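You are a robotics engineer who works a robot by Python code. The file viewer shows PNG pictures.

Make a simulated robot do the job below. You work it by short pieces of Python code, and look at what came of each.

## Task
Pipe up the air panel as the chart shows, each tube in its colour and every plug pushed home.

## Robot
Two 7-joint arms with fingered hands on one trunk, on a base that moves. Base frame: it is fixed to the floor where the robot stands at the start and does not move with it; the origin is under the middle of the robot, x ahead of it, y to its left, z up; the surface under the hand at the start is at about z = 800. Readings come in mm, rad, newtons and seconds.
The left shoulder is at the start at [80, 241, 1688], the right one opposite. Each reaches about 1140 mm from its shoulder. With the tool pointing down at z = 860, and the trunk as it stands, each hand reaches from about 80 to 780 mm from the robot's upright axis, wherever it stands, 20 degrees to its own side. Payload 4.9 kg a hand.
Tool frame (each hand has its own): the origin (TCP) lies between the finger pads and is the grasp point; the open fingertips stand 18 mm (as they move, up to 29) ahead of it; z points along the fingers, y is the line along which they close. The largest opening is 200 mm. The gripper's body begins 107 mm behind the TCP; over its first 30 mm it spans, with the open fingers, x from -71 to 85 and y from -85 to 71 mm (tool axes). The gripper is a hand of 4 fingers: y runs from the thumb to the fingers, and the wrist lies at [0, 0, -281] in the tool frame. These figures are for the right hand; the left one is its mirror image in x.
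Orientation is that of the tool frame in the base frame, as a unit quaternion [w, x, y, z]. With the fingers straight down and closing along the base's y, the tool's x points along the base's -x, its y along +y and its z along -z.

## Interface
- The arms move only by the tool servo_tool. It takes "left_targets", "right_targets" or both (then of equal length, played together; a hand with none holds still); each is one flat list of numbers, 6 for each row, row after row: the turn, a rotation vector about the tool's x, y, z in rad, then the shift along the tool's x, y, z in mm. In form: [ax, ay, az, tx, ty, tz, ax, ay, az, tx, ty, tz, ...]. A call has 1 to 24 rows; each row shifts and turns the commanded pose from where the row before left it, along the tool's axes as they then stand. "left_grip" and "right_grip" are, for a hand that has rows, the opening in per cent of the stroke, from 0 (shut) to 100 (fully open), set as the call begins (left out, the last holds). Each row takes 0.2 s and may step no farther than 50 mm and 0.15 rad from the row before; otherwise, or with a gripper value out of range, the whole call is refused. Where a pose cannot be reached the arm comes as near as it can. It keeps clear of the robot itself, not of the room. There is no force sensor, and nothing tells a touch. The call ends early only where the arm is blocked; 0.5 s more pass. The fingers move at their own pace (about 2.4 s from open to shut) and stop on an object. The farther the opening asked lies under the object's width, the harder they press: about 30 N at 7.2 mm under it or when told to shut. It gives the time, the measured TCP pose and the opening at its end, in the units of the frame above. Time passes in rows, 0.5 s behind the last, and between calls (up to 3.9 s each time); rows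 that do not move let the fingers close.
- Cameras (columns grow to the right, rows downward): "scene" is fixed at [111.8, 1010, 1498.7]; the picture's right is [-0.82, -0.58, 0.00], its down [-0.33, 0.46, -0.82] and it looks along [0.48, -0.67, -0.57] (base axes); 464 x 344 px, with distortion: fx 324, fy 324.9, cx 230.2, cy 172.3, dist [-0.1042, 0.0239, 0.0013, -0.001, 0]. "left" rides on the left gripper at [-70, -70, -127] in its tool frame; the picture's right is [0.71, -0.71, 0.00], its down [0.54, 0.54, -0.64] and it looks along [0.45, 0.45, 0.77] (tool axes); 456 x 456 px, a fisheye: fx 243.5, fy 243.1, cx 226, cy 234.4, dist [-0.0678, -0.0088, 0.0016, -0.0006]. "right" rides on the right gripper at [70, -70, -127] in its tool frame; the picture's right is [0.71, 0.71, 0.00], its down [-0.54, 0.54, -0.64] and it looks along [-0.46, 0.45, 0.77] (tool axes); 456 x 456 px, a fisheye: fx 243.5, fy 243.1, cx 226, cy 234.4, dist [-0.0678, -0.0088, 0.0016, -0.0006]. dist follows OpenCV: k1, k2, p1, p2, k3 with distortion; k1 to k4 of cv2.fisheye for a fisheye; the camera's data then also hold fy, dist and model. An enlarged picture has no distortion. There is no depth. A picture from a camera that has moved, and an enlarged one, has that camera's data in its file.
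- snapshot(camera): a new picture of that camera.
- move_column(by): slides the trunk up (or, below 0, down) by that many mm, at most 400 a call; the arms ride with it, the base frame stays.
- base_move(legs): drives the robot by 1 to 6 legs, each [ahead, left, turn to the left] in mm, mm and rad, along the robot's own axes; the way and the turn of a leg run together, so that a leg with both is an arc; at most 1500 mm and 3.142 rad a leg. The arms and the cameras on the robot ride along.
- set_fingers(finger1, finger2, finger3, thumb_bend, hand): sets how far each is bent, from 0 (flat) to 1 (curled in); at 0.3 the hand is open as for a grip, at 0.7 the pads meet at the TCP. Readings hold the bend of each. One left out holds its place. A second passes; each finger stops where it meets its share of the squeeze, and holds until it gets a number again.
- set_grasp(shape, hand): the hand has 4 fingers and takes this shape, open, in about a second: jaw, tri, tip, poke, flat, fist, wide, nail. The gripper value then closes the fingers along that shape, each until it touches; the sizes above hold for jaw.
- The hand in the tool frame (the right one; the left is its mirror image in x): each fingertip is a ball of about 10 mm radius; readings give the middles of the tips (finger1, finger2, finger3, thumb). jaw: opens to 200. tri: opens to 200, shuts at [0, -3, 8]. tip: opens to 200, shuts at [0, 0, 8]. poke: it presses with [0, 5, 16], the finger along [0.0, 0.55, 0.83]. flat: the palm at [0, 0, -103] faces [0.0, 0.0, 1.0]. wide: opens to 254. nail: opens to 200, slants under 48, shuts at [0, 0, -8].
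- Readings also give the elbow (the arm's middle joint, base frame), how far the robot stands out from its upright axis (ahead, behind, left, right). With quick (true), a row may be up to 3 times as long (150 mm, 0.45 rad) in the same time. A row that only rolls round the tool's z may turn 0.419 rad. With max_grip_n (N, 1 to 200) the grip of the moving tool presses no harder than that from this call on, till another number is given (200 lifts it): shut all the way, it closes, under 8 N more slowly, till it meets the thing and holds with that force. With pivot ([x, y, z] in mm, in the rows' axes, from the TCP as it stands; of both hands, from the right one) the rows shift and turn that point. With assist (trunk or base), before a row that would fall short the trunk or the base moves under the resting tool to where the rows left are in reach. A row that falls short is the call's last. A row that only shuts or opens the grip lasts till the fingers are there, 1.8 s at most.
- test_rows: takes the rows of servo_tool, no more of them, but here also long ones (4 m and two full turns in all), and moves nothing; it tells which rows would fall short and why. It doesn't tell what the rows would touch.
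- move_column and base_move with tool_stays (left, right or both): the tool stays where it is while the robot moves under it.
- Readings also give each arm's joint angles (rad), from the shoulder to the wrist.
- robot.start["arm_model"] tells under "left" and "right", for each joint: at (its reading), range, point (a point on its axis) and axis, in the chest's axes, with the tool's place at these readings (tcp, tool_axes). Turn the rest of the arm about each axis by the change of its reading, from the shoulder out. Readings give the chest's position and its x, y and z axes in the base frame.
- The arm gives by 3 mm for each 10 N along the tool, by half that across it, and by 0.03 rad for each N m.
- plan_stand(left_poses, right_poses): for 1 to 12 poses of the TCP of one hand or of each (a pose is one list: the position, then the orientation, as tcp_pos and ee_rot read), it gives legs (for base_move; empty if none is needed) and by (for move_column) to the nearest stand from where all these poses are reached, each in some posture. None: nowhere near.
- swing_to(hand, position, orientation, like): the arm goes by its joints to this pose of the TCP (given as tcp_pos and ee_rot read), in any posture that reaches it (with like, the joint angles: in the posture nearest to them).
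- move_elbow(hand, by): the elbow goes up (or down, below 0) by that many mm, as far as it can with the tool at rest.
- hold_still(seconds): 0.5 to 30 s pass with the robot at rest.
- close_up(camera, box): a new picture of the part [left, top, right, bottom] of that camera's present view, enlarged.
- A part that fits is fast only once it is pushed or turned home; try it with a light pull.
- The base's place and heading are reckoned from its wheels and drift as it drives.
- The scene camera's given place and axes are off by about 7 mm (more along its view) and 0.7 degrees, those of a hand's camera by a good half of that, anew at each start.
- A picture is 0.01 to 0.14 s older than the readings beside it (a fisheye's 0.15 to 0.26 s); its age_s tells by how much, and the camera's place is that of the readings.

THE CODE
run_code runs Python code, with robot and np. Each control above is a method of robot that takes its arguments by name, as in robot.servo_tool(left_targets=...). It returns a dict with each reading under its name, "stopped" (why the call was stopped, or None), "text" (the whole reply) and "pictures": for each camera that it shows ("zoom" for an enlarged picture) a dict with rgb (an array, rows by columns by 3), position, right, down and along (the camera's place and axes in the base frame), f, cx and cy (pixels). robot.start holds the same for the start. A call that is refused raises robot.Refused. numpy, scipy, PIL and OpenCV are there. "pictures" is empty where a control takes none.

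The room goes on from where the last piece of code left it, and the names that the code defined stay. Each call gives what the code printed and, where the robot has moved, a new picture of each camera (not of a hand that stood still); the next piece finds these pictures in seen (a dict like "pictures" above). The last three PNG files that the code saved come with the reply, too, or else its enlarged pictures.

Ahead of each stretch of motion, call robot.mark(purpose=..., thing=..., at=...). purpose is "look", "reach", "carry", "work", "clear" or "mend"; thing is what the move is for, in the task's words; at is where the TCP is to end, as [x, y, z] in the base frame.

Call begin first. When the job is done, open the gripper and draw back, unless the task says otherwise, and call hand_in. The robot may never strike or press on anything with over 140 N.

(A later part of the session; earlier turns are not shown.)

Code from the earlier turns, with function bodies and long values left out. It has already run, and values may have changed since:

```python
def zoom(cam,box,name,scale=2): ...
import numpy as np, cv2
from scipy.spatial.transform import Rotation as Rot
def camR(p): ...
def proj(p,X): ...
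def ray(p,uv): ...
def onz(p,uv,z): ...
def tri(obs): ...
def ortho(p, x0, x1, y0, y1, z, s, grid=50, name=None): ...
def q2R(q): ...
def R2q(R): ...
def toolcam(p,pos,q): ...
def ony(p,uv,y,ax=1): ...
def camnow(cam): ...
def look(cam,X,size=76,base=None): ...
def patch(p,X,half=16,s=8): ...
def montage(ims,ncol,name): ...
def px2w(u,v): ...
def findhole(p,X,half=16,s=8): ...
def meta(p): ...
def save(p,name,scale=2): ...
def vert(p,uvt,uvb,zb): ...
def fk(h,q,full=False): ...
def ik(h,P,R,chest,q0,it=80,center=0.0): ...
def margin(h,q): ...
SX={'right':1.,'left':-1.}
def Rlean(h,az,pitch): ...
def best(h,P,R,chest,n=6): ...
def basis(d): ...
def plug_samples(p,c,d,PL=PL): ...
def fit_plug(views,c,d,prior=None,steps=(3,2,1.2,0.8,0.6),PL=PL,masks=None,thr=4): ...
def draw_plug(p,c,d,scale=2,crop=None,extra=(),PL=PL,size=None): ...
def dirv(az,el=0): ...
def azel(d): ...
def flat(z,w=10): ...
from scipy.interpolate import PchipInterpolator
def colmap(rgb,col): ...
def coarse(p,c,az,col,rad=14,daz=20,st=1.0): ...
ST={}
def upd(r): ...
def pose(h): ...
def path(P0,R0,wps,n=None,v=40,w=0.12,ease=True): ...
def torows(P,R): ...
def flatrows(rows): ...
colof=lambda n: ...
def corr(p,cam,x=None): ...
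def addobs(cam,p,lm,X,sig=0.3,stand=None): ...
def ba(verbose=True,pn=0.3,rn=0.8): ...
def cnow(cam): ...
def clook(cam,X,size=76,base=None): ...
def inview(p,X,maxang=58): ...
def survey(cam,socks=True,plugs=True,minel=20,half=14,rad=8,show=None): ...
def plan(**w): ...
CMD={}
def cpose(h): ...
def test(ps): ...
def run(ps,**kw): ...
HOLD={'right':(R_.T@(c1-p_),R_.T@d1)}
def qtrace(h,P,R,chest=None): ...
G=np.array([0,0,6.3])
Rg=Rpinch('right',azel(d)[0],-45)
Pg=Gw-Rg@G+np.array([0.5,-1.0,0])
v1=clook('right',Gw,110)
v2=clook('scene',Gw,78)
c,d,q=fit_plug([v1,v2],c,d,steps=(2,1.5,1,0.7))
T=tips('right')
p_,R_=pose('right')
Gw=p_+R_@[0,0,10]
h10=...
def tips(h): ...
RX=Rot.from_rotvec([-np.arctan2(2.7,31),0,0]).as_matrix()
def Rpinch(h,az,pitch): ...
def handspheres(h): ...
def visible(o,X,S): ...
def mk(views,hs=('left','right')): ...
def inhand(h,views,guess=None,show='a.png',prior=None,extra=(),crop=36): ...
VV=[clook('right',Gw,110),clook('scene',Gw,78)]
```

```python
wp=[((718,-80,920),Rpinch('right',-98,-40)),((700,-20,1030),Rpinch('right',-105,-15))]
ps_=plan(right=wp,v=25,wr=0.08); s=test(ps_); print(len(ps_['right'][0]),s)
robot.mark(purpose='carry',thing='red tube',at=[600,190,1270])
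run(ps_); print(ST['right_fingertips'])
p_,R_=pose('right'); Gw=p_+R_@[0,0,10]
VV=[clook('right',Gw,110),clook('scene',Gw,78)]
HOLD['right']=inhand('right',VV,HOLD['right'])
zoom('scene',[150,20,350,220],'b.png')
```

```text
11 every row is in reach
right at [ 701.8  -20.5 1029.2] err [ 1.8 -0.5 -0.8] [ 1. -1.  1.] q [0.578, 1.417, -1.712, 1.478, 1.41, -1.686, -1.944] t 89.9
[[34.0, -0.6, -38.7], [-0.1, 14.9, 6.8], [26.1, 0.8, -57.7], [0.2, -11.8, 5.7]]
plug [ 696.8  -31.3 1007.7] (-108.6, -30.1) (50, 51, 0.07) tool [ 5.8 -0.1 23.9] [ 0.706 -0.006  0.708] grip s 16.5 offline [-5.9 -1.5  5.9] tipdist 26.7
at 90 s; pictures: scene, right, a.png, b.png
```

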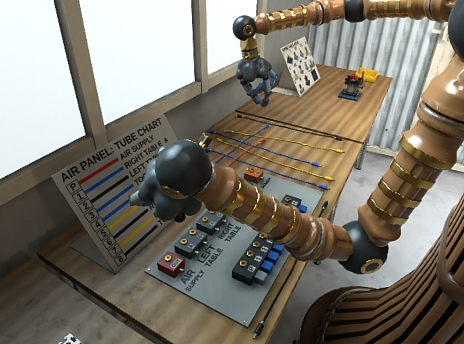

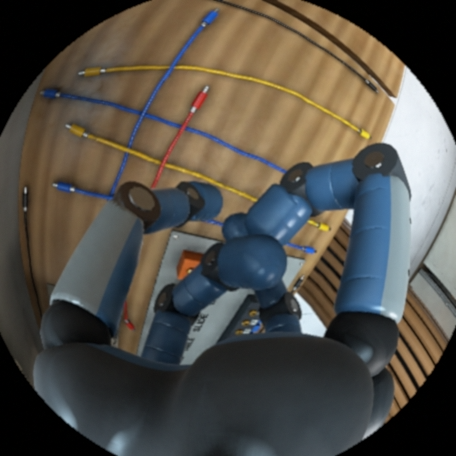

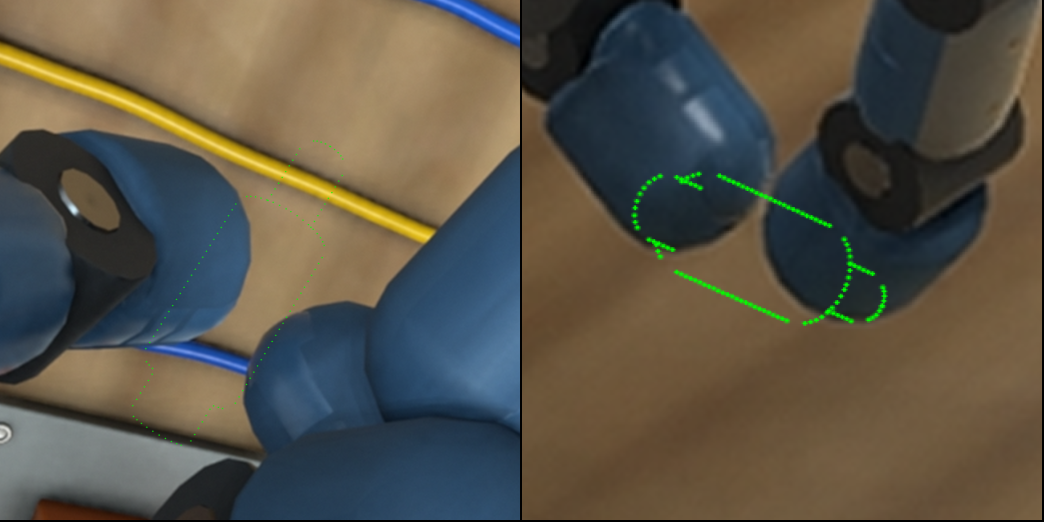

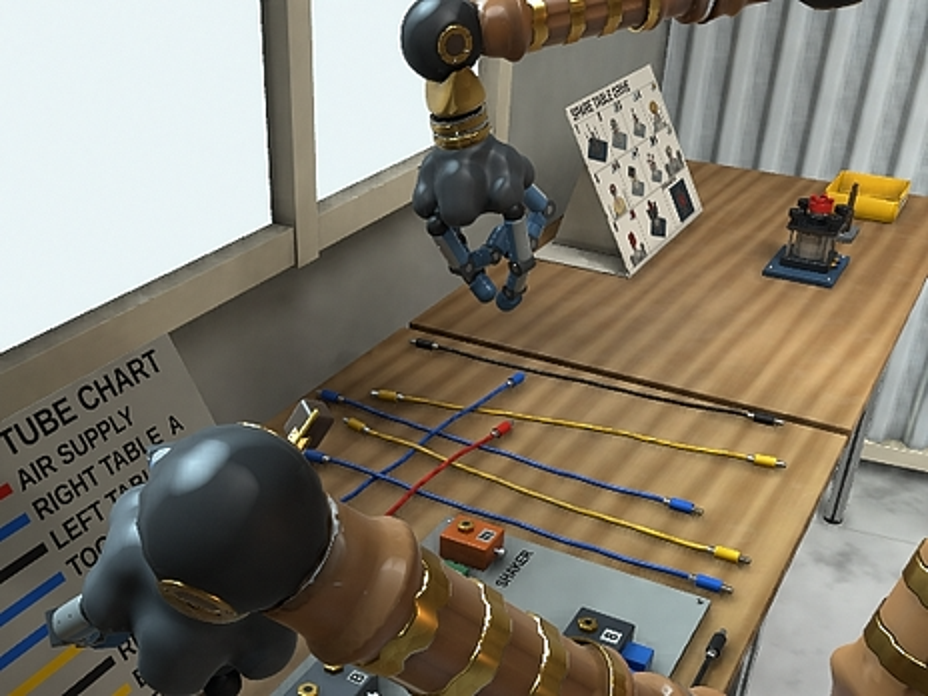

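```python
X=np.array([720,-105,805.5])
v1=clook('right',X,90); v2=clook('scene',X,78)
c,d,sc=coarse(v1,X,-97,'red',rad=20); c,d,q=fit_plug([v1,v2],c,d,steps=(2,1.5,1,0.7)); print(c,azel(d),q,sc)
montage([draw_plug(v,c,d,3,45,size=500) for v in (v1,v2)],2,'a.png')
for az in (azel(d)[0],azel(d)[0]+180):
    Rg=Rlean('right',az,0); ps_=plan(right=[(c-13*d+[0,0,60],Rg),(c-13*d+[0,0,0],Rg)]); print(az,test(ps_), qtrace('right',*ps_['right'])[-1])
```

```text
[ 723.49753832 -111.12190566  803.48926099] (-91.9, -4.9) (196, 199, 0.08) 1.56
-91.9 every row is in reach (array([ 0.73232939,  1.11655146, -1.81454634,  1.22605088,  1.20097766,
       -1.21431412, -2.49013388]), np.float64(8.69173913083065e-05))
88.1 every row is in reach (array([ 0.75374258,  1.00484236, -1.65440741,  1.22642274,  1.0527616 ,
       -1.32455927,  0.59673855]), np.float64(0.0005785066059341203))
at 90 s; pictures: scene, a.png
```

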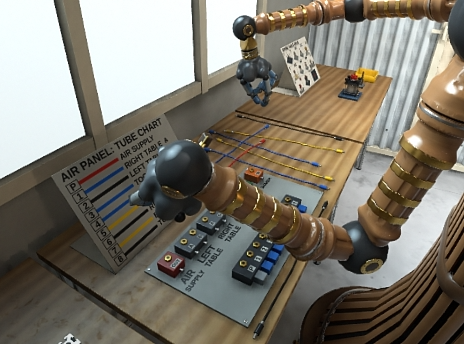

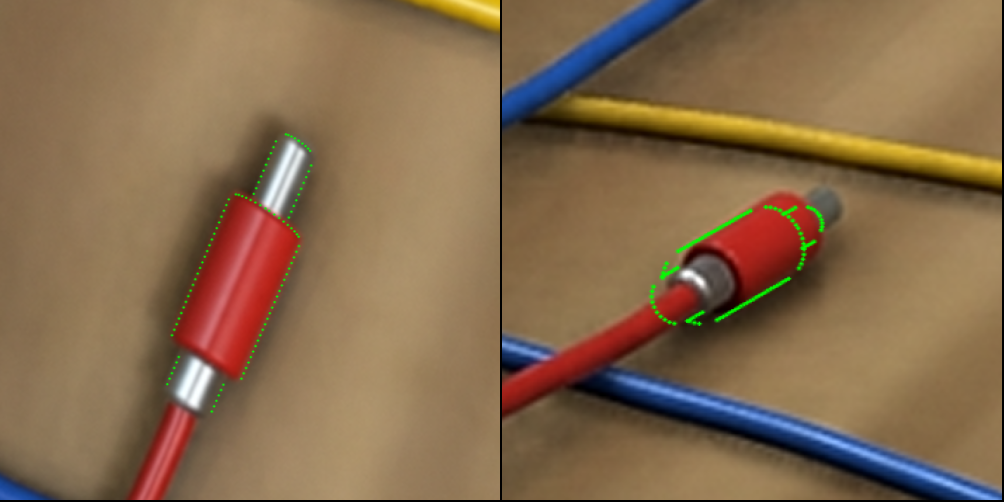

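```python
c,d,q=fit_plug([v1],c,d,flat(806),steps=(2,1.5,1,0.7)); print(c,azel(d),q)
Rg=Rlean('right',azel(d)[0],0); Pg=c-13*d
robot.mark(purpose='mend',thing='red tube plug',at=Pg.tolist())
upd(robot.set_grasp(shape='nail',hand='right')); print(ST['right_fingertips'])
ps_=plan(right=[(Pg+[0,0,90],Rg),(Pg+[0,0,40],Rg)],v=22); s=test(ps_); print(len(ps_['right'][0]),s)
run(ps_,right_grip=13,max_grip_n=5); print(ST['right_fingertips'],ST['right_gripper_width'])
upd(robot.hold_still(seconds=0.8)); print(ST['right_fingertips'],ST['right_gripper_width'])
v1=clook('right',Pg,110); v2=clook('scene',Pg,78)
c,d,q=fit_plug([v1],c,d,flat(806),steps=(3,2,1.5,1,0.7)); print(c,azel(d),q)
montage([draw_plug(v,c,d,3,55,size=500) for v in (v1,v2)],2,'a.png')
```

```text
[ 723.70520509 -111.35410141  805.98285949] (-91.9, -0.0) (105, 105, 0.09)
[[140.3, -0.2, -7.8], [0.3, 106.3, 9.2], [-133.2, -0.7, -4.4], [0.1, -107.9, 7.9]]
12 every row is in reach
right at [724.  -97.5 844. ] err [-0.1  0.9 -2. ] [-3.  0. -1.] q [0.77, 1.187, -1.826, 1.337, 1.234, -1.251, -2.433] t 93.6
[[146.8, 1.3, -13.9], [-0.2, 25.6, -7.2], [-146.3, -0.3, -12.8], [-0.3, -34.7, -3.8]] 45.4
[[144.9, -0.5, -12.2], [0.4, 22.9, -7.9], [-141.3, 0.1, -9.3], [0.1, -23.7, -7.8]] 26.0
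[ 722.78136284 -112.43063531  805.96896305] (-91.8, 0.1) (107, 109, 0.04)
at 95 s; pictures: scene, right, a.png
```

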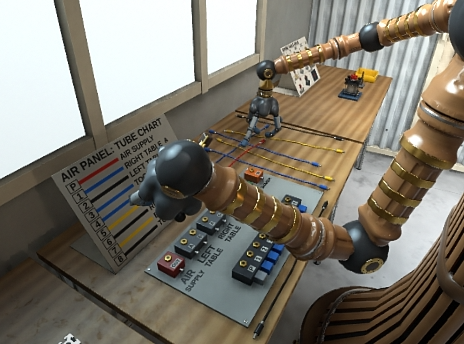

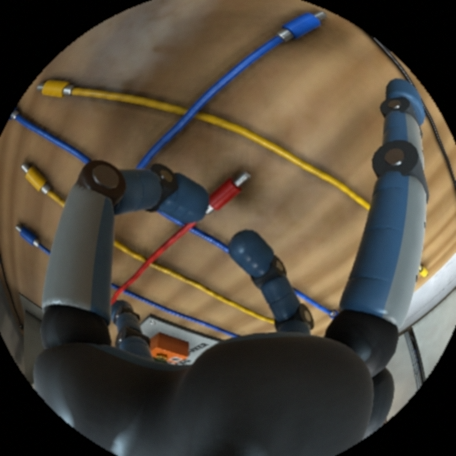

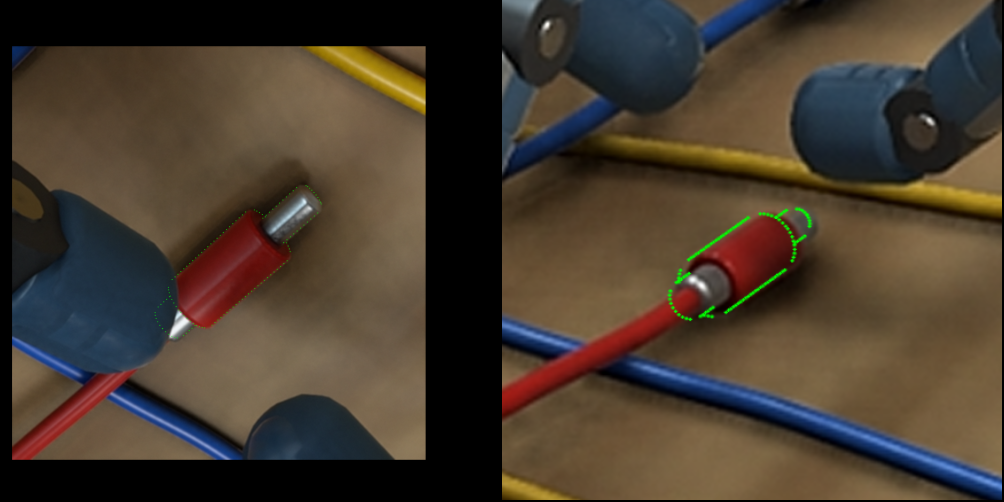

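```python
Pg=c-13*d; Pg[2]=803.0
robot.mark(purpose='reach',thing='red tube plug',at=Pg.tolist())
run(plan(right=[(Pg+[0,-0.8,0],Rg)],v=12)); print(ST['right_fingertips'],ST['right_gripper_width'],tips('right').round(1))
v1=clook('right',Pg,110); v2=clook('scene',Pg,78)
montage([draw_plug(v,c,d,3,55,size=500) for v in (v1,v2)],2,'a.png')
```

```text
right at [ 723.9 -100.1  802.3] err [ 0.7  0.1 -0.7] [ 1.  1. -4.] q [0.742, 1.127, -1.833, 1.243, 1.208, -1.201, -2.477] t 96.1
[[144.9, -0.5, -12.2], [0.4, 22.9, -7.9], [-146.9, 0.8, -13.5], [0.1, -23.7, -7.8]] 26.0 [[ 701.   -99.7  810.2]
 [ 747.6 -101.1  810.1]]
at 96 s; pictures: scene, right, a.png
```

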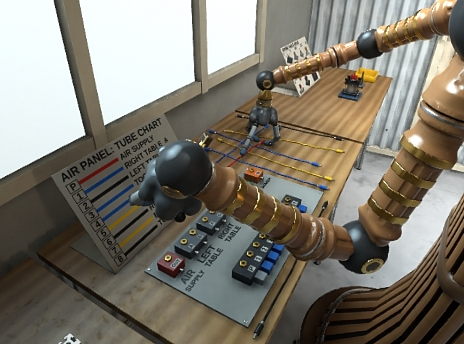

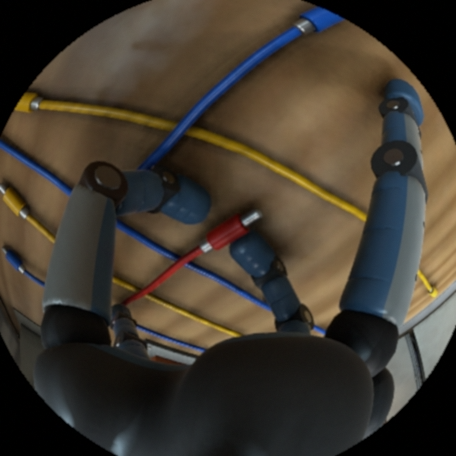

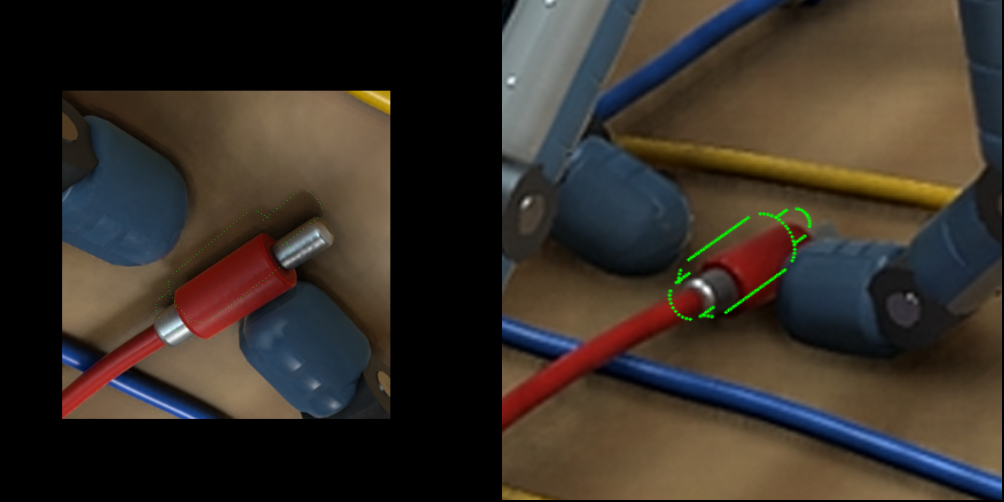

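```python
run(plan(right=[(Pg+[-2.5,-0.8,-1.8],Rg)],v=12)); print(ST['right_fingertips'],tips('right').round(1))
r=upd(robot.servo_tool(right_targets=[0]*6,right_grip=0,max_grip_n=5)); print(ST['right_fingertips'],ST['right_gripper_width'],ST['right_tcp_pos'],ST['time'])
r=upd(robot.hold_still(seconds=0.5)); print(ST['right_fingertips'],ST['right_gripper_width'],ST['right_tcp_pos'],ST['time'])
v1=clook('right',Pg,110); v2=clook('scene',Pg,78)
montage([draw_plug(v,c,d,3,45,size=500) for v in (v1,v2)],2,'a.png')
```

```text
right at [721.5 -99.4 800.8] err [ 0.8  0.8 -0.4] [ 1. -1. -1.] q [0.747, 1.127, -1.834, 1.253, 1.203, -1.201, -2.47] t 96.8
[[144.9, -0.5, -12.2], [-0.2, 21.8, -7.8], [-145.8, -0.5, -13.3], [0.1, -23.7, -7.8]] [[ 699.7  -98.5  808.6]
 [ 745.2 -100.3  808.6]]
[[144.9, -0.5, -12.2], [-0.4, 16.1, -8.4], [-146.4, -0.8, -14.2], [-0.2, -14.8, -7.9]] 12.6 [721.3, -98.5, 801.3] 97.7
[[138.4, -0.1, -6.8], [-0.1, 15.1, -7.8], [-143.6, 0.3, -12.2], [0.0, -14.0, -7.7]] 9.1 [721.3, -98.2, 801.5] 98.5
at 99 s; pictures: scene, right, a.png
```

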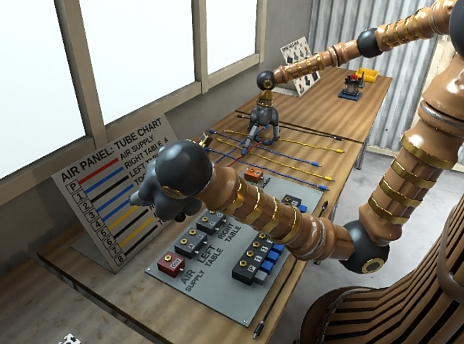

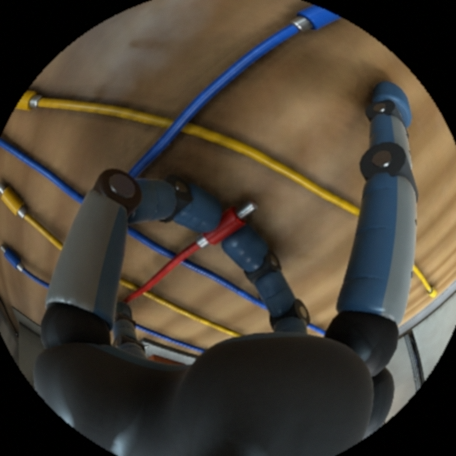

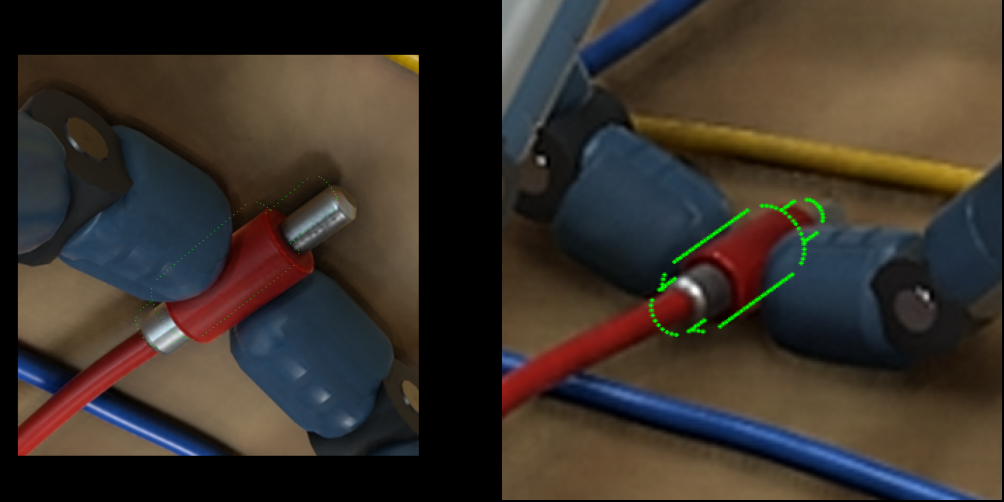

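```python
P_,R_=cpose('right')
robot.mark(purpose='carry',thing='red tube',at=[720,-80,920])
run(plan(right=[(P_+[0,0,40],R_)],v=8,ease=False)); print(ST['right_fingertips'],ST['right_gripper_width'])
if ST['right_gripper_width']>6:
    run(plan(right=[(P_+[-10,20,160],R_)],v=25),max_grip_n=10); print(ST['right_fingertips'],ST['right_gripper_width'])
p_,R_=pose('right')
v1=clook('right',p_,110); v2=clook('scene',p_,130)
montage([v1['rgb'],v2['rgb']],2,'a.png')
```

```text
right at [721.9 -99.7 841.3] err [1.2 0.5 0.1] [0. 3. 5.] q [0.777, 1.176, -1.824, 1.335, 1.225, -1.25, -2.447] t 100.7
[[128.8, 0.1, -0.2], [0.3, 14.8, -6.9], [-122.1, -0.4, 3.2], [0.0, -14.0, -7.7]] 8.4
right at [711.9 -78.9 961.4] err [1.2 1.3 0.2] [0. 0. 5.] q [0.819, 1.319, -1.752, 1.562, 1.312, -1.391, -2.323] t 102.5
[[121.5, -0.2, 3.6], [0.2, 14.5, -7.8], [-115.1, -0.7, 6.4], [0.1, -13.0, -8.4]] 8.3
at 103 s; pictures: scene, right, a.png
```

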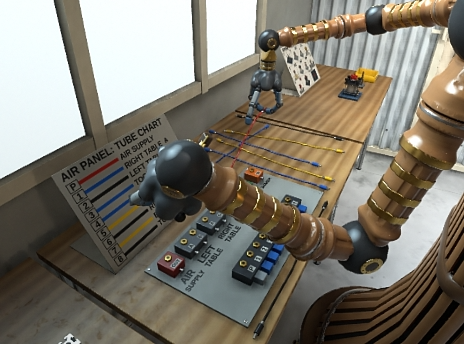

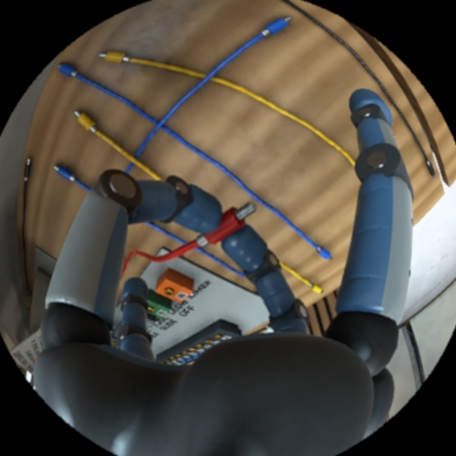

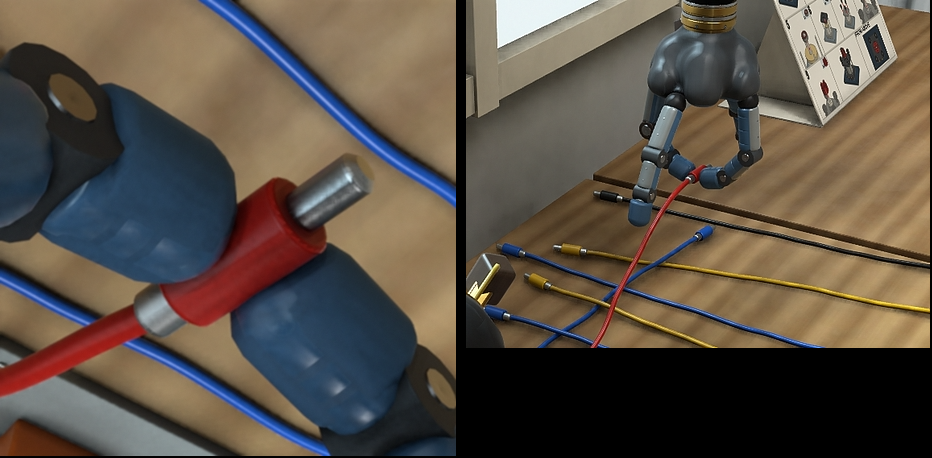

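```python
Rv=Rot.from_rotvec([0,-0.25,0]).as_matrix()@Rlean('right',-100,0)
ps_=plan(right=[((700,40,1080),Rlean('right',-96,0)),((685,190,1190),Rv)],v=28); s=test(ps_); print(len(ps_['right'][0]),s)
if 'every row' in s:
    robot.mark(purpose='carry',thing='red tube',at=[560,200,1360])
    run(ps_); print(ST['right_fingertips'],ST['right_gripper_width'])
    upd(robot.move_column(by=140)); 
    for h in list(CMD): CMD[h]=(CMD[h][0]+[0,0,140],CMD[h][1])
    print(ST['right_tcp_pos'],ST['left_tcp_pos'],ST['right_fingertips'],ST['right_gripper_width'])
```

```text
15 every row is in reach
right at [ 684.8  189.6 1189.7] err [-0.2 -0.4 -0.3] [ 3.  6. -2.] q [0.449, 1.56, -1.527, 1.82, 1.328, -1.562, -1.599] t 106.7
[[121.5, -0.2, 3.6], [0.2, 14.5, -7.8], [-115.1, -0.7, 6.4], [0.1, -13.0, -8.4]] 8.3
[685.9, 189.9, 1328.9] [560.2, 619.3, 1178.7] [[121.5, -0.2, 3.6], [0.2, 14.5, -7.8], [-115.1, -0.7, 6.4], [0.1, -13.0, -8.4]] 8.3
at 109 s; pictures: scene, right, left
```

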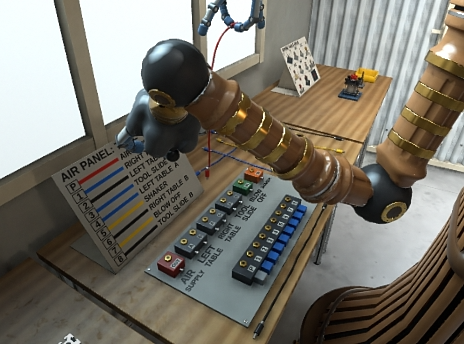

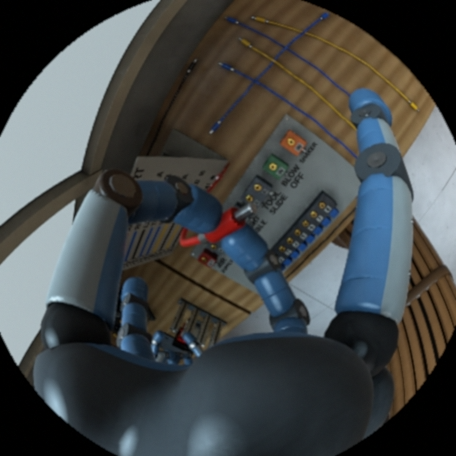

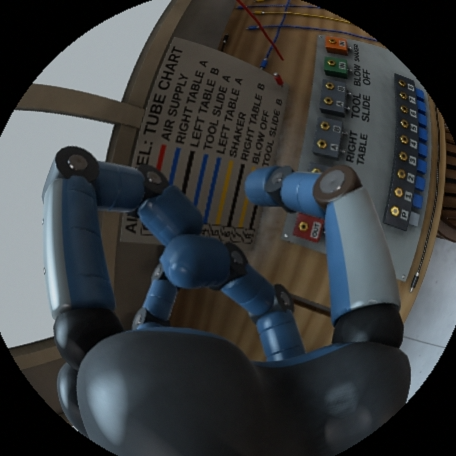

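```python
za=corr(zoom('scene',[170,120,250,200],'a.png'),'scene'); zb=corr(zoom('left',[220,10,320,110],'b.png'),'left'); zc=corr(zoom('scene',[150,0,310,200],'c.png'),'scene')
```

```text
at 116 s; pictures: a.png, b.png, c.png
```

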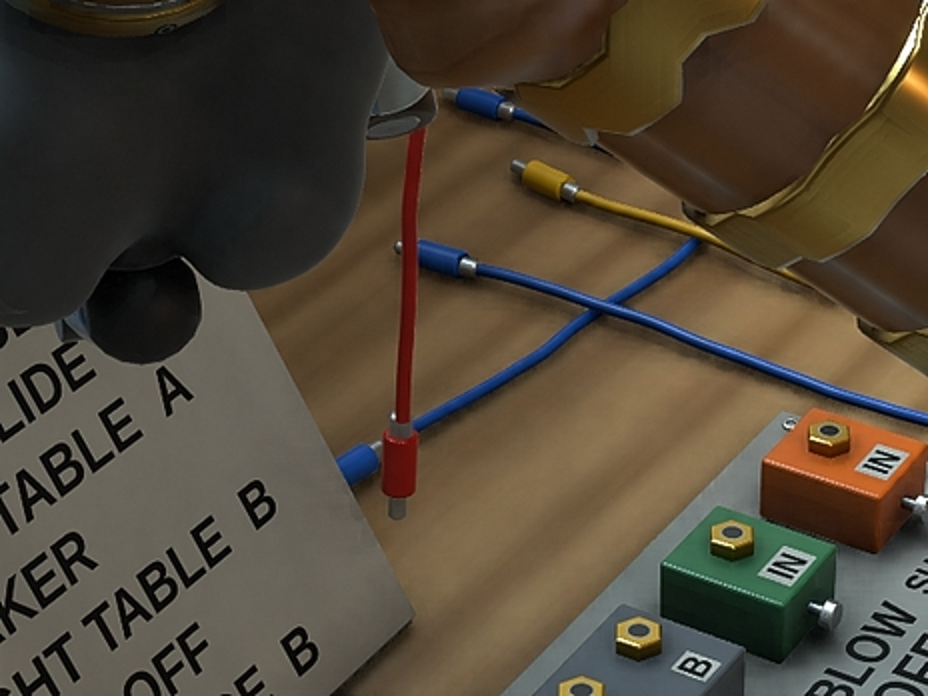

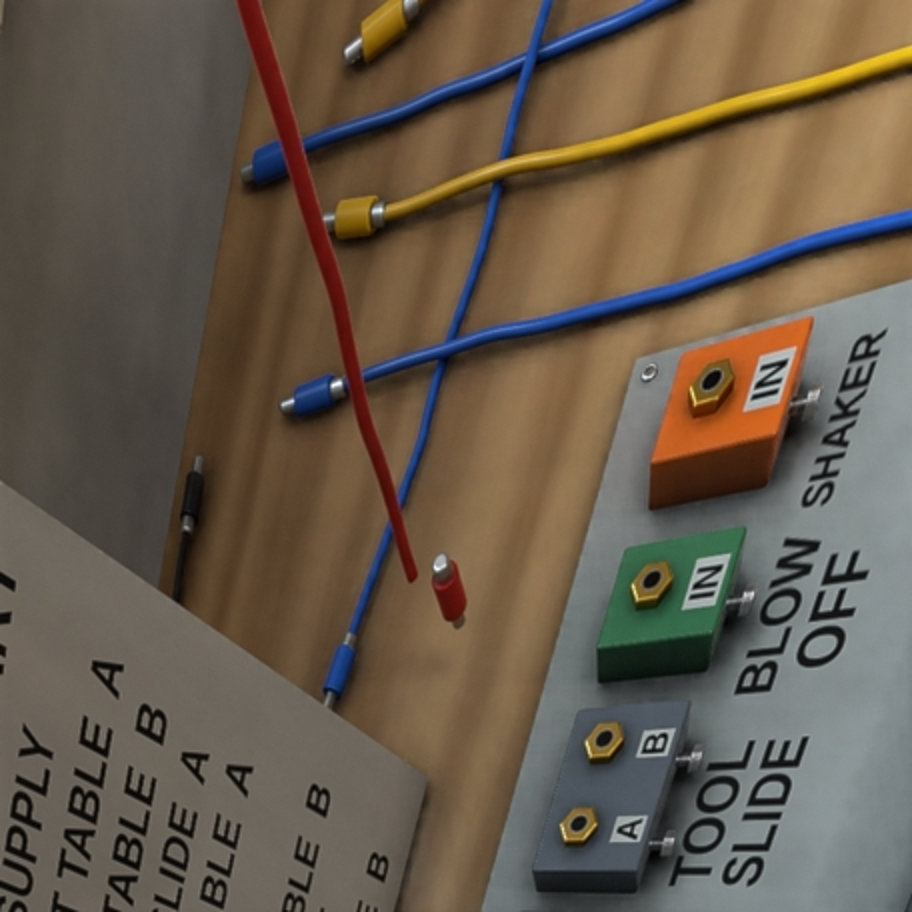

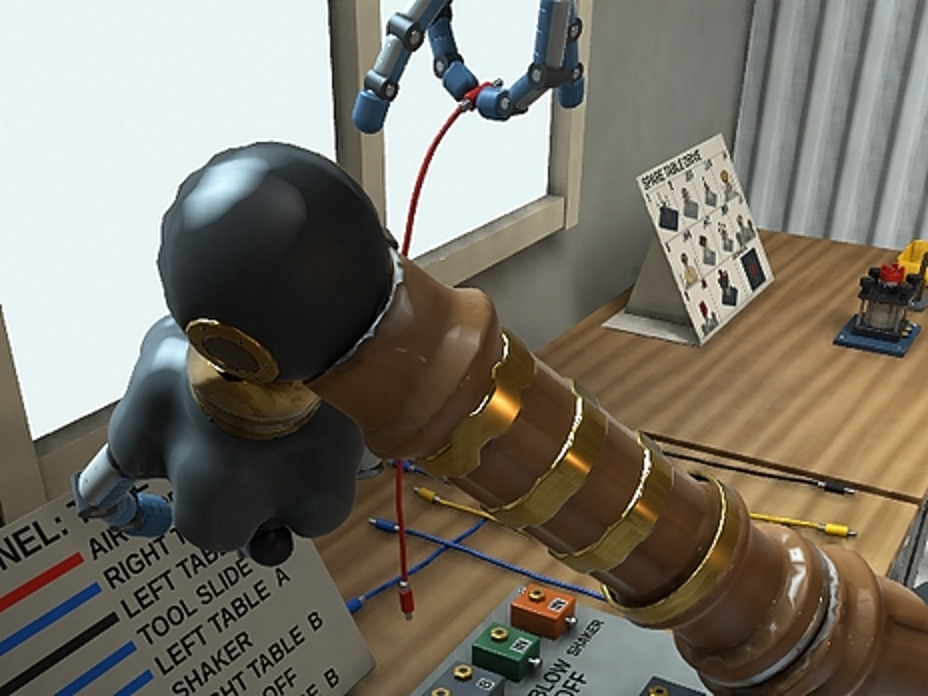

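```python
X,e=tri([(za,(399/2,465/2)),(zb,(450/2,592/2))]); print(X,e)
def blob(p,X,col='red',rad=60):
    m=(colmap(p['rgb'],col)>0).astype(np.uint8); dt=cv2.distanceTransform(m,cv2.DIST_L2,5)
    u=proj(p,X); ppm=np.linalg.norm(proj(p,X+camR(p)[0])-u)
    yy,xx=np.mgrid[:m.shape[0],:m.shape[1]]; dt[np.hypot(xx-u[0],yy-u[1])>rad*ppm]=0
    w=dt>dt.max()*0.7; return np.array([xx[w].mean(),yy[w].mean()]),dt.max()/ppm
log=[]
for i in range(8):
    upd(robot.hold_still(seconds=0.5))
    a=clook('scene',X,78); b=clook('left',X,76)
    ua,ra=blob(a,X); ub,rb=blob(b,X)
    log.append((ST['time'],onz(a,ua,X[2]),onz(b,ub,X[2])))
    print(ST['time'],onz(a,ua,X[2]).round(1),round(ra,1),onz(b,ub,X[2]).round(1),round(rb,1),a['age_s'],b['age_s'])
```

```text
[720.85507968 279.57608421 855.82130292] [24.16, 24.16]
120.4 [710.2 270.4 855.8] 7.2 [705.7 269.4 855.8] 8.2 0.041 0.208
code64:7: RuntimeWarning: Mean of empty slice.
  w=dt>dt.max()*0.7; return np.array([xx[w].mean(),yy[w].mean()]),dt.max()/ppm
numpy/_core/_methods.py:144: RuntimeWarning: invalid value encountered in scalar divide
  ret = ret.dtype.type(ret / rcount)
122.6 [688.9 283.6 855.8] 6.9 [nan nan nan] 0.0 0.035 0.212
124.8 [683.1 274.1 855.8] 6.7 [nan nan nan] 0.0 0.032 0.23
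127.1 [679.2 236.4 855.8] 2.4 [692.6 252.4 855.8] 7.7 0.026 0.227
129.3 [nan nan nan] 0.0 [698.4 255.5 855.8] 7.7 0.034 0.221
131.6 [nan nan nan] 0.0 [693.8 244.8 855.8] 5.1 0.041 0.218
133.8 [680.3 245.6 855.8] 6.6 [nan nan nan] 0.0 0.048 0.226
136.0 [681.2 238.3 855.8] 6.6 [nan nan nan] 0.0 0.028 0.215
at 136 s; pictures: scene, 527_zoom.png, 530_zoom.png, 532_zoom.png
```

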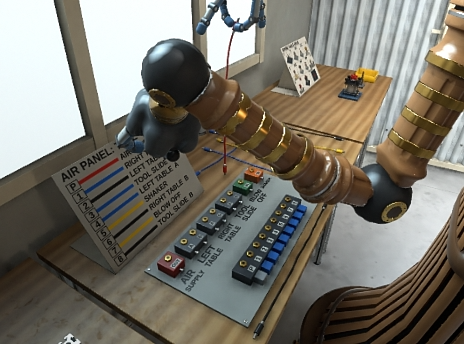

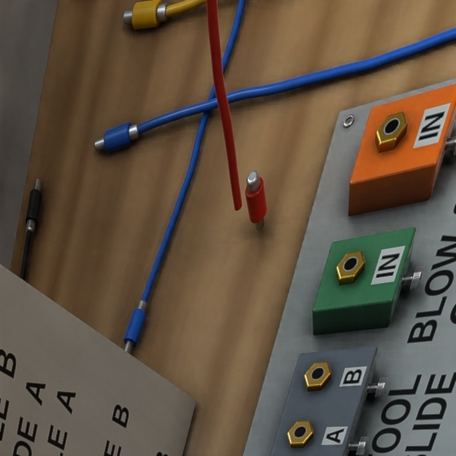

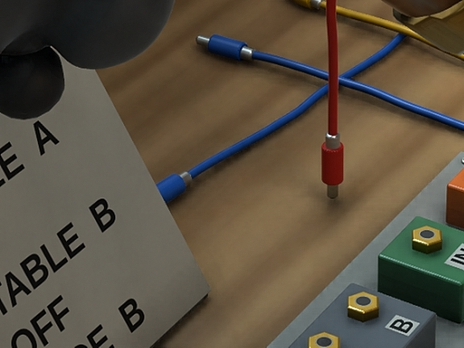

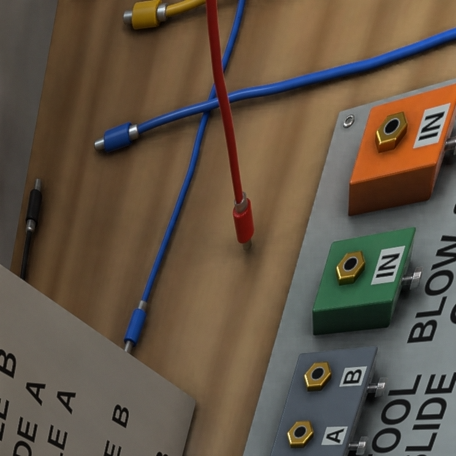

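```python
h11=r'''
def path(P0,R0,wps,n=None,v=40,w=0.12,ease=True):
    from scipy.spatial.transform import Slerp
    Ps=np.array([P0]+[np.array(a,float) for a,b in wps]); Rs=Rot.from_matrix([R0]+[b for a,b in wps])
    L=np.maximum(np.maximum(np.linalg.norm(np.diff(Ps,axis=0),axis=1)/v,(Rs[:-1].inv()*Rs[1:]).magnitude()/w),1e-3)
    T=np.r_[0,np.cumsum(L)]; fp=PchipInterpolator(T,Ps); fr=Slerp(T,Rs)
    fixed=n is not None
    n=n or (max(11,int(np.ceil(T[-1]))+5) if ease=='soft' else max(1,int(np.ceil(T[-1]))+(1 if ease and T[-1]>1 else 0)))
    while True:
        wt=np.ones(n)
        if ease=='soft': wt=np.convolve(np.ones(6),np.ones(max(1,n-5)))
        else:
            if ease and n>3: wt[0]=0.55; wt[-1]=0.4
            if ease and n>7: wt[-2]=0.8
        s=np.clip(np.r_[0,np.cumsum(wt)]/wt.sum()*T[-1],0,T[-1]); P=fp(s); R=fr(s)
        if fixed or (np.linalg.norm(np.diff(P,axis=0),axis=1).max()<49 and (R[:-1].inv()*R[1:]).magnitude().max()<0.148): break
        n+=1
    return P,R.as_matrix()
def column(by):
    upd(robot.move_column(by=by))
    for h in list(CMD): CMD[h]=(CMD[h][0]+[0,0,by],CMD[h][1])
def Ry(a): return Rot.from_rotvec([0,np.radians(a),0]).as_matrix()
'''
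open('helper.py','a').write(h11); exec(h11)
P_,R_=cpose('right')
off=np.array([6,68,0])
Pa=np.array([505,140,1345])-off
ps_=plan(right=[((P_+Pa)/2+[0,0,28],R_),(Pa,R_)],v=22,ease='soft'); s=test(ps_); print(len(ps_['right'][0]),s)
ps2={'right':path(Pa,R_,[(Pa+[0,0,-35],R_),(Pa+[35,20,-55],R_)],v=12)}
if 'every row' in s:
    robot.mark(purpose='carry',thing='red tube (stand its lower plug on the plate to still it)',at=(Pa+[35,20,-55]).tolist())
    run(ps_); run(ps2); print(ST['right_gripper_width'])
    upd(robot.hold_still(seconds=1.0))
    X=np.array([505,140,835.])
    za=clook('scene',X,78); zb=clook('left',X,76); save(za,'a.png'); save(zb,'b.png')
```

```text
17 every row is in reach
right at [ 499.8   71.9 1344.7] err [ 0.8 -0.1 -0.3] [ 6.  6. -2.] q [0.799, 1.557, -1.477, 2.429, 1.384, -1.651, -1.353] t 140.1
right at [ 535.3   91.8 1288. ] err [ 1.3 -0.2 -2. ] [ 3.  7. -0.] q [0.744, 1.491, -1.595, 2.325, 1.248, -1.606, -1.395] t 142.4
6.9
at 144 s; pictures: scene, right, a.png, b.png
```

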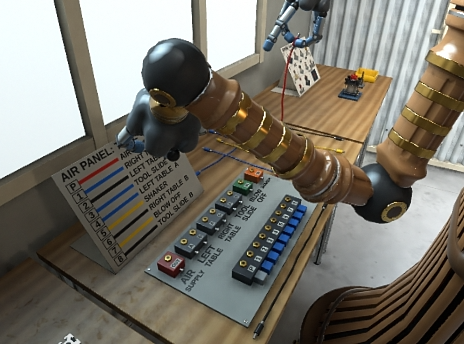

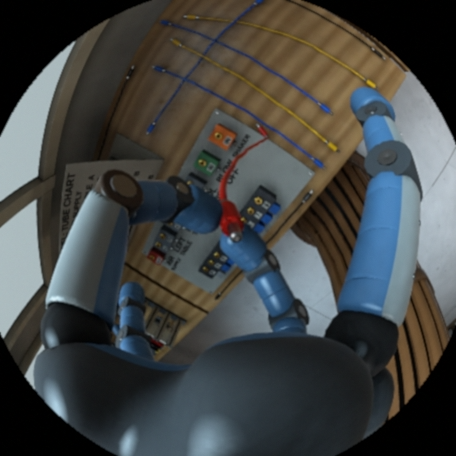

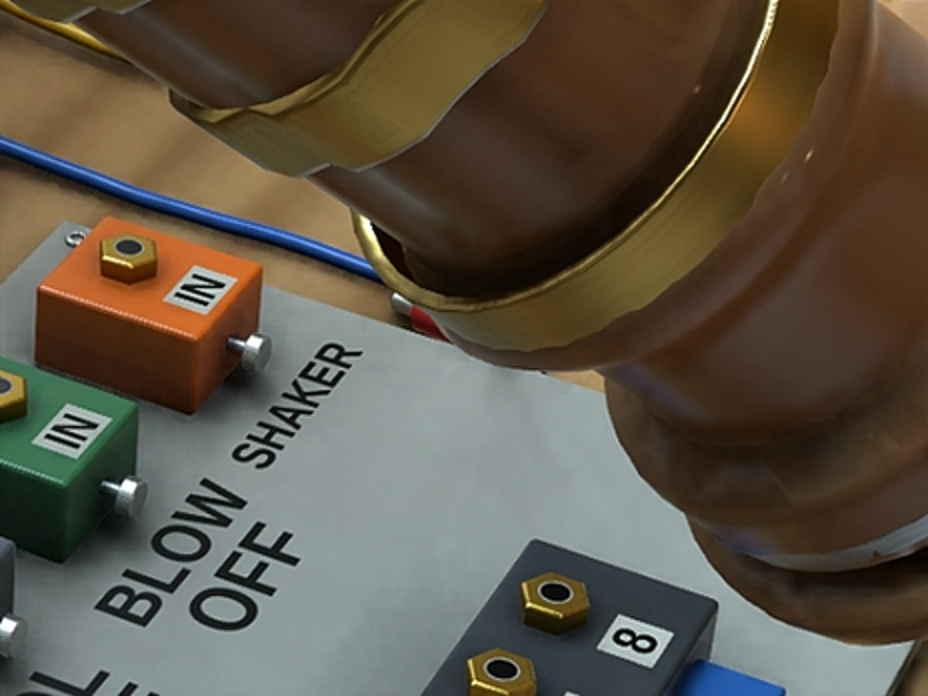

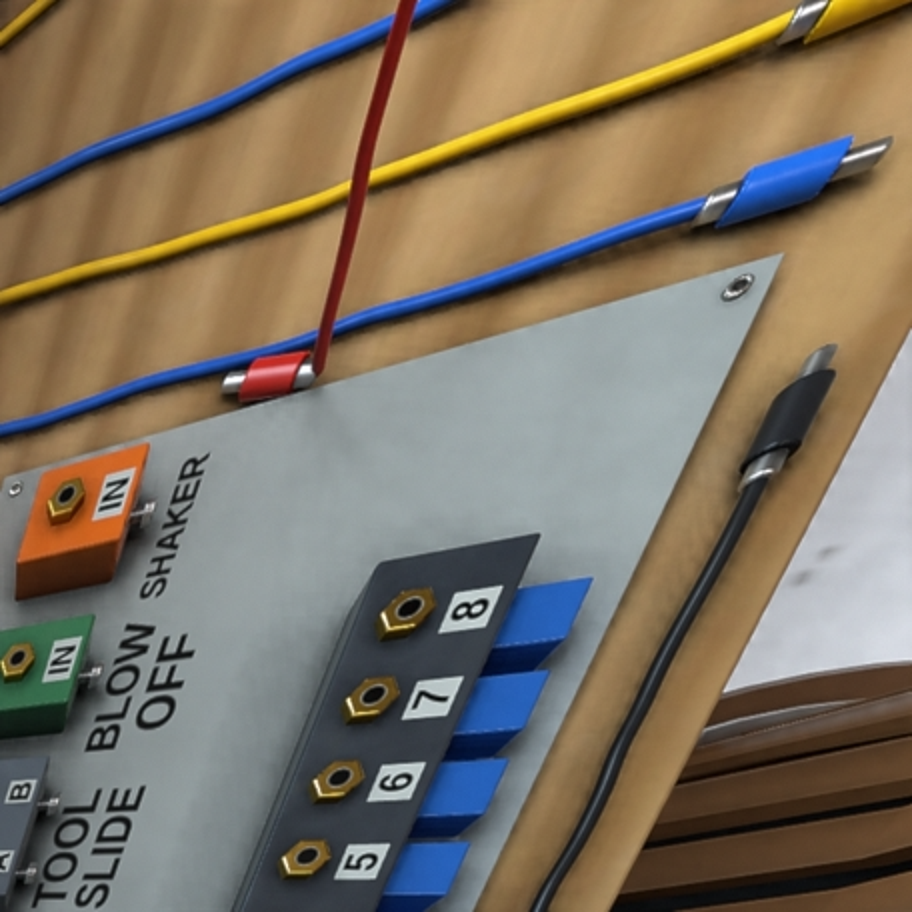

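```python
p_,R_=pose('right'); print(ST['right_fingertips'])
v1=clook('right',p_,100); v2=clook('scene',p_,78)
v3=clook('right',[540,110,815],76)
Xb,e=tri([(zb,(275/2,378/2))]+[(v3,proj(v3,onz(zb,(275/2,378/2),815)))]); 
Xb=onz(zb,(275/2,378/2),815); print(Xb)
c,d,sc=coarse(v3,Xb+[13,0,0],5,'red',rad=20,daz=30); c,d,q=fit_plug([v3,zb],c,d,steps=(3,2,1.5,1,0.7)); print(c,azel(d),q,sc)
montage([v1['rgb'],v2['rgb'],draw_plug(v3,c,d,3,55,size=456),draw_plug(zb,c,d,3,55,size=456)],2,'a.png')
```

```text
[[123.2, -0.3, 2.6], [-0.3, 13.5, -7.8], [-122.5, -0.8, 3.3], [-0.3, -13.2, -8.5]]
[532.80013887 101.97184495 815.        ]
[548.45328012  88.11040367 813.05943288] (-15.8, -9.5) (211, 218, 0.11) 1.63
at 144 s; pictures: a.png
```

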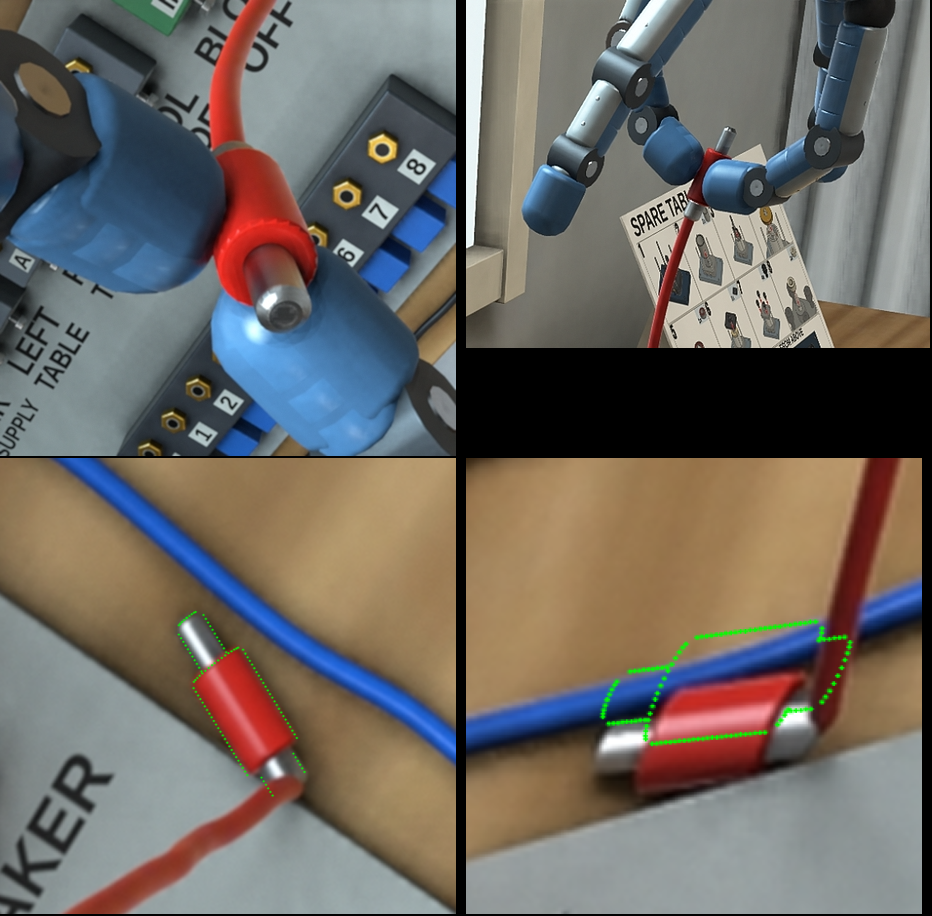

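```python
P_,R_=cpose('right')
Rl=Rpinch('left',-150,48); u=dirv(-150); B=np.array([560,85,862.])
upd(robot.set_fingers(finger2=0.62,thumb_bend=0.60,hand='left'))
ps_=plan(right=[((553,66,1310),R_),((556,60,1362),R_)],
         left=[((450,430,1080),Rlean('left',-85,-5)),((430,170,950),Rlean('left',-130,32)),(B+u*95+[0,0,5],Rl)],v=42,wr=0.12,ease='soft')
s=test(ps_); print(len(ps_['right'][0]),s)
for q,e in qtrace('left',*ps_['left'])[::5]: print(q.round(2),round(e,1))
```

```text
28 every row is in reach
[ 0.54  0.14  0.22  2.12  0.79 -1.93  0.61] 0.0
[ 0.83  0.1  -0.19  2.19  0.7  -2.01  0.48] 12.1
[ 0.84 -0.01 -0.58  2.3   0.27 -2.01  0.15] 62.0
[ 0.69 -0.2  -0.94  2.21 -0.35 -2.01 -0.13] 0.8
[ 0.9  -0.57 -1.31  1.8  -1.06 -1.45 -0.32] 0.0
[ 1.02 -0.52 -1.55  1.32 -1.35 -1.09 -0.08] 0.0
at 145 s; pictures: scene
```

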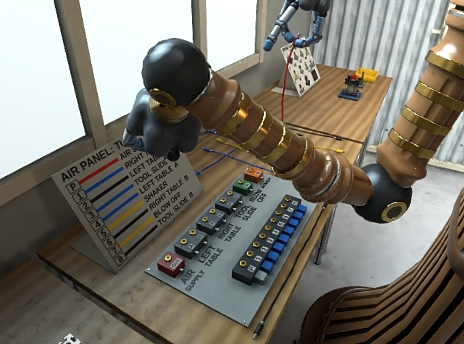

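```python
from scipy.spatial.transform import Slerp
def slerp(Ra,Rb,t): return Slerp([0,1],Rot.from_matrix([Ra,Rb]))(t).as_matrix()
L0=cpose('left')[1]
ps_=plan(right=[((553,66,1310),R_),((556,60,1362),R_)],
         left=[((490,420,1070),slerp(L0,Rl,0.4)),((445,170,950),slerp(L0,Rl,0.8)),(B+u*95+[0,0,5],Rl)],v=44,wr=0.135,ease='soft')
s=test(ps_); print(len(ps_['right'][0]),s)
for q,e in qtrace('left',*ps_['left'])[::5]: print(q.round(2),round(e,1))
if 'every row' in s:
    robot.mark(purpose='reach',thing='red tube, lower plug',at=B.tolist())
    run(ps_,max_grip_n=15); print(ST['left_fingertips'],ST['right_gripper_width'],ST['left_elbow'])
    for i in range(4):
        a=clook('left',B,130); print(onz(a,blob(a,B)[0],866).round(1))
    save(a,'a.png'); save(clook('scene',B,78),'b.png')
```

```text
24 every row is in reach
[ 0.54  0.14  0.22  2.12  0.79 -1.93  0.61] 0.0
[ 0.6  -0.02 -0.01  2.25  0.63 -1.87  0.37] 0.0
[ 0.2  -0.32 -0.15  2.38  0.08 -1.57  0.05] 0.0
[-0.03 -0.34 -0.58  2.11 -0.6  -1.4   0.07] 0.0
[-0.22  0.13 -1.02  1.46 -0.68 -1.58  0.27] 0.0
right at [ 556.1   59.8 1362.2] err [ 0.1 -0.2  0.2] [-0.  4.  0.] q [0.803, 1.581, -1.445, 2.29, 1.408, -1.639, -1.496] t 150.3
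left at [477.1  38.  866.6] err [-0.6  0.5 -0.4] [-2.  3. -1.] q [-0.539, 0.22, -0.778, 1.265, -0.677, -1.56, 0.269] t 150.3
[[-34.1, -0.1, -38.3], [0.5, 30.2, 8.2], [-26.5, -1.0, -56.4], [0.2, -30.4, 6.1]] 5.4 [162.1, 341.6, 1153.7]
[484.6  68.1 866. ]
[482.4  79.3 866. ]
[484.4  73.4 866. ]
[483.7  73.5 866. ]
at 152 s; pictures: scene, right, left, a.png, b.png
```

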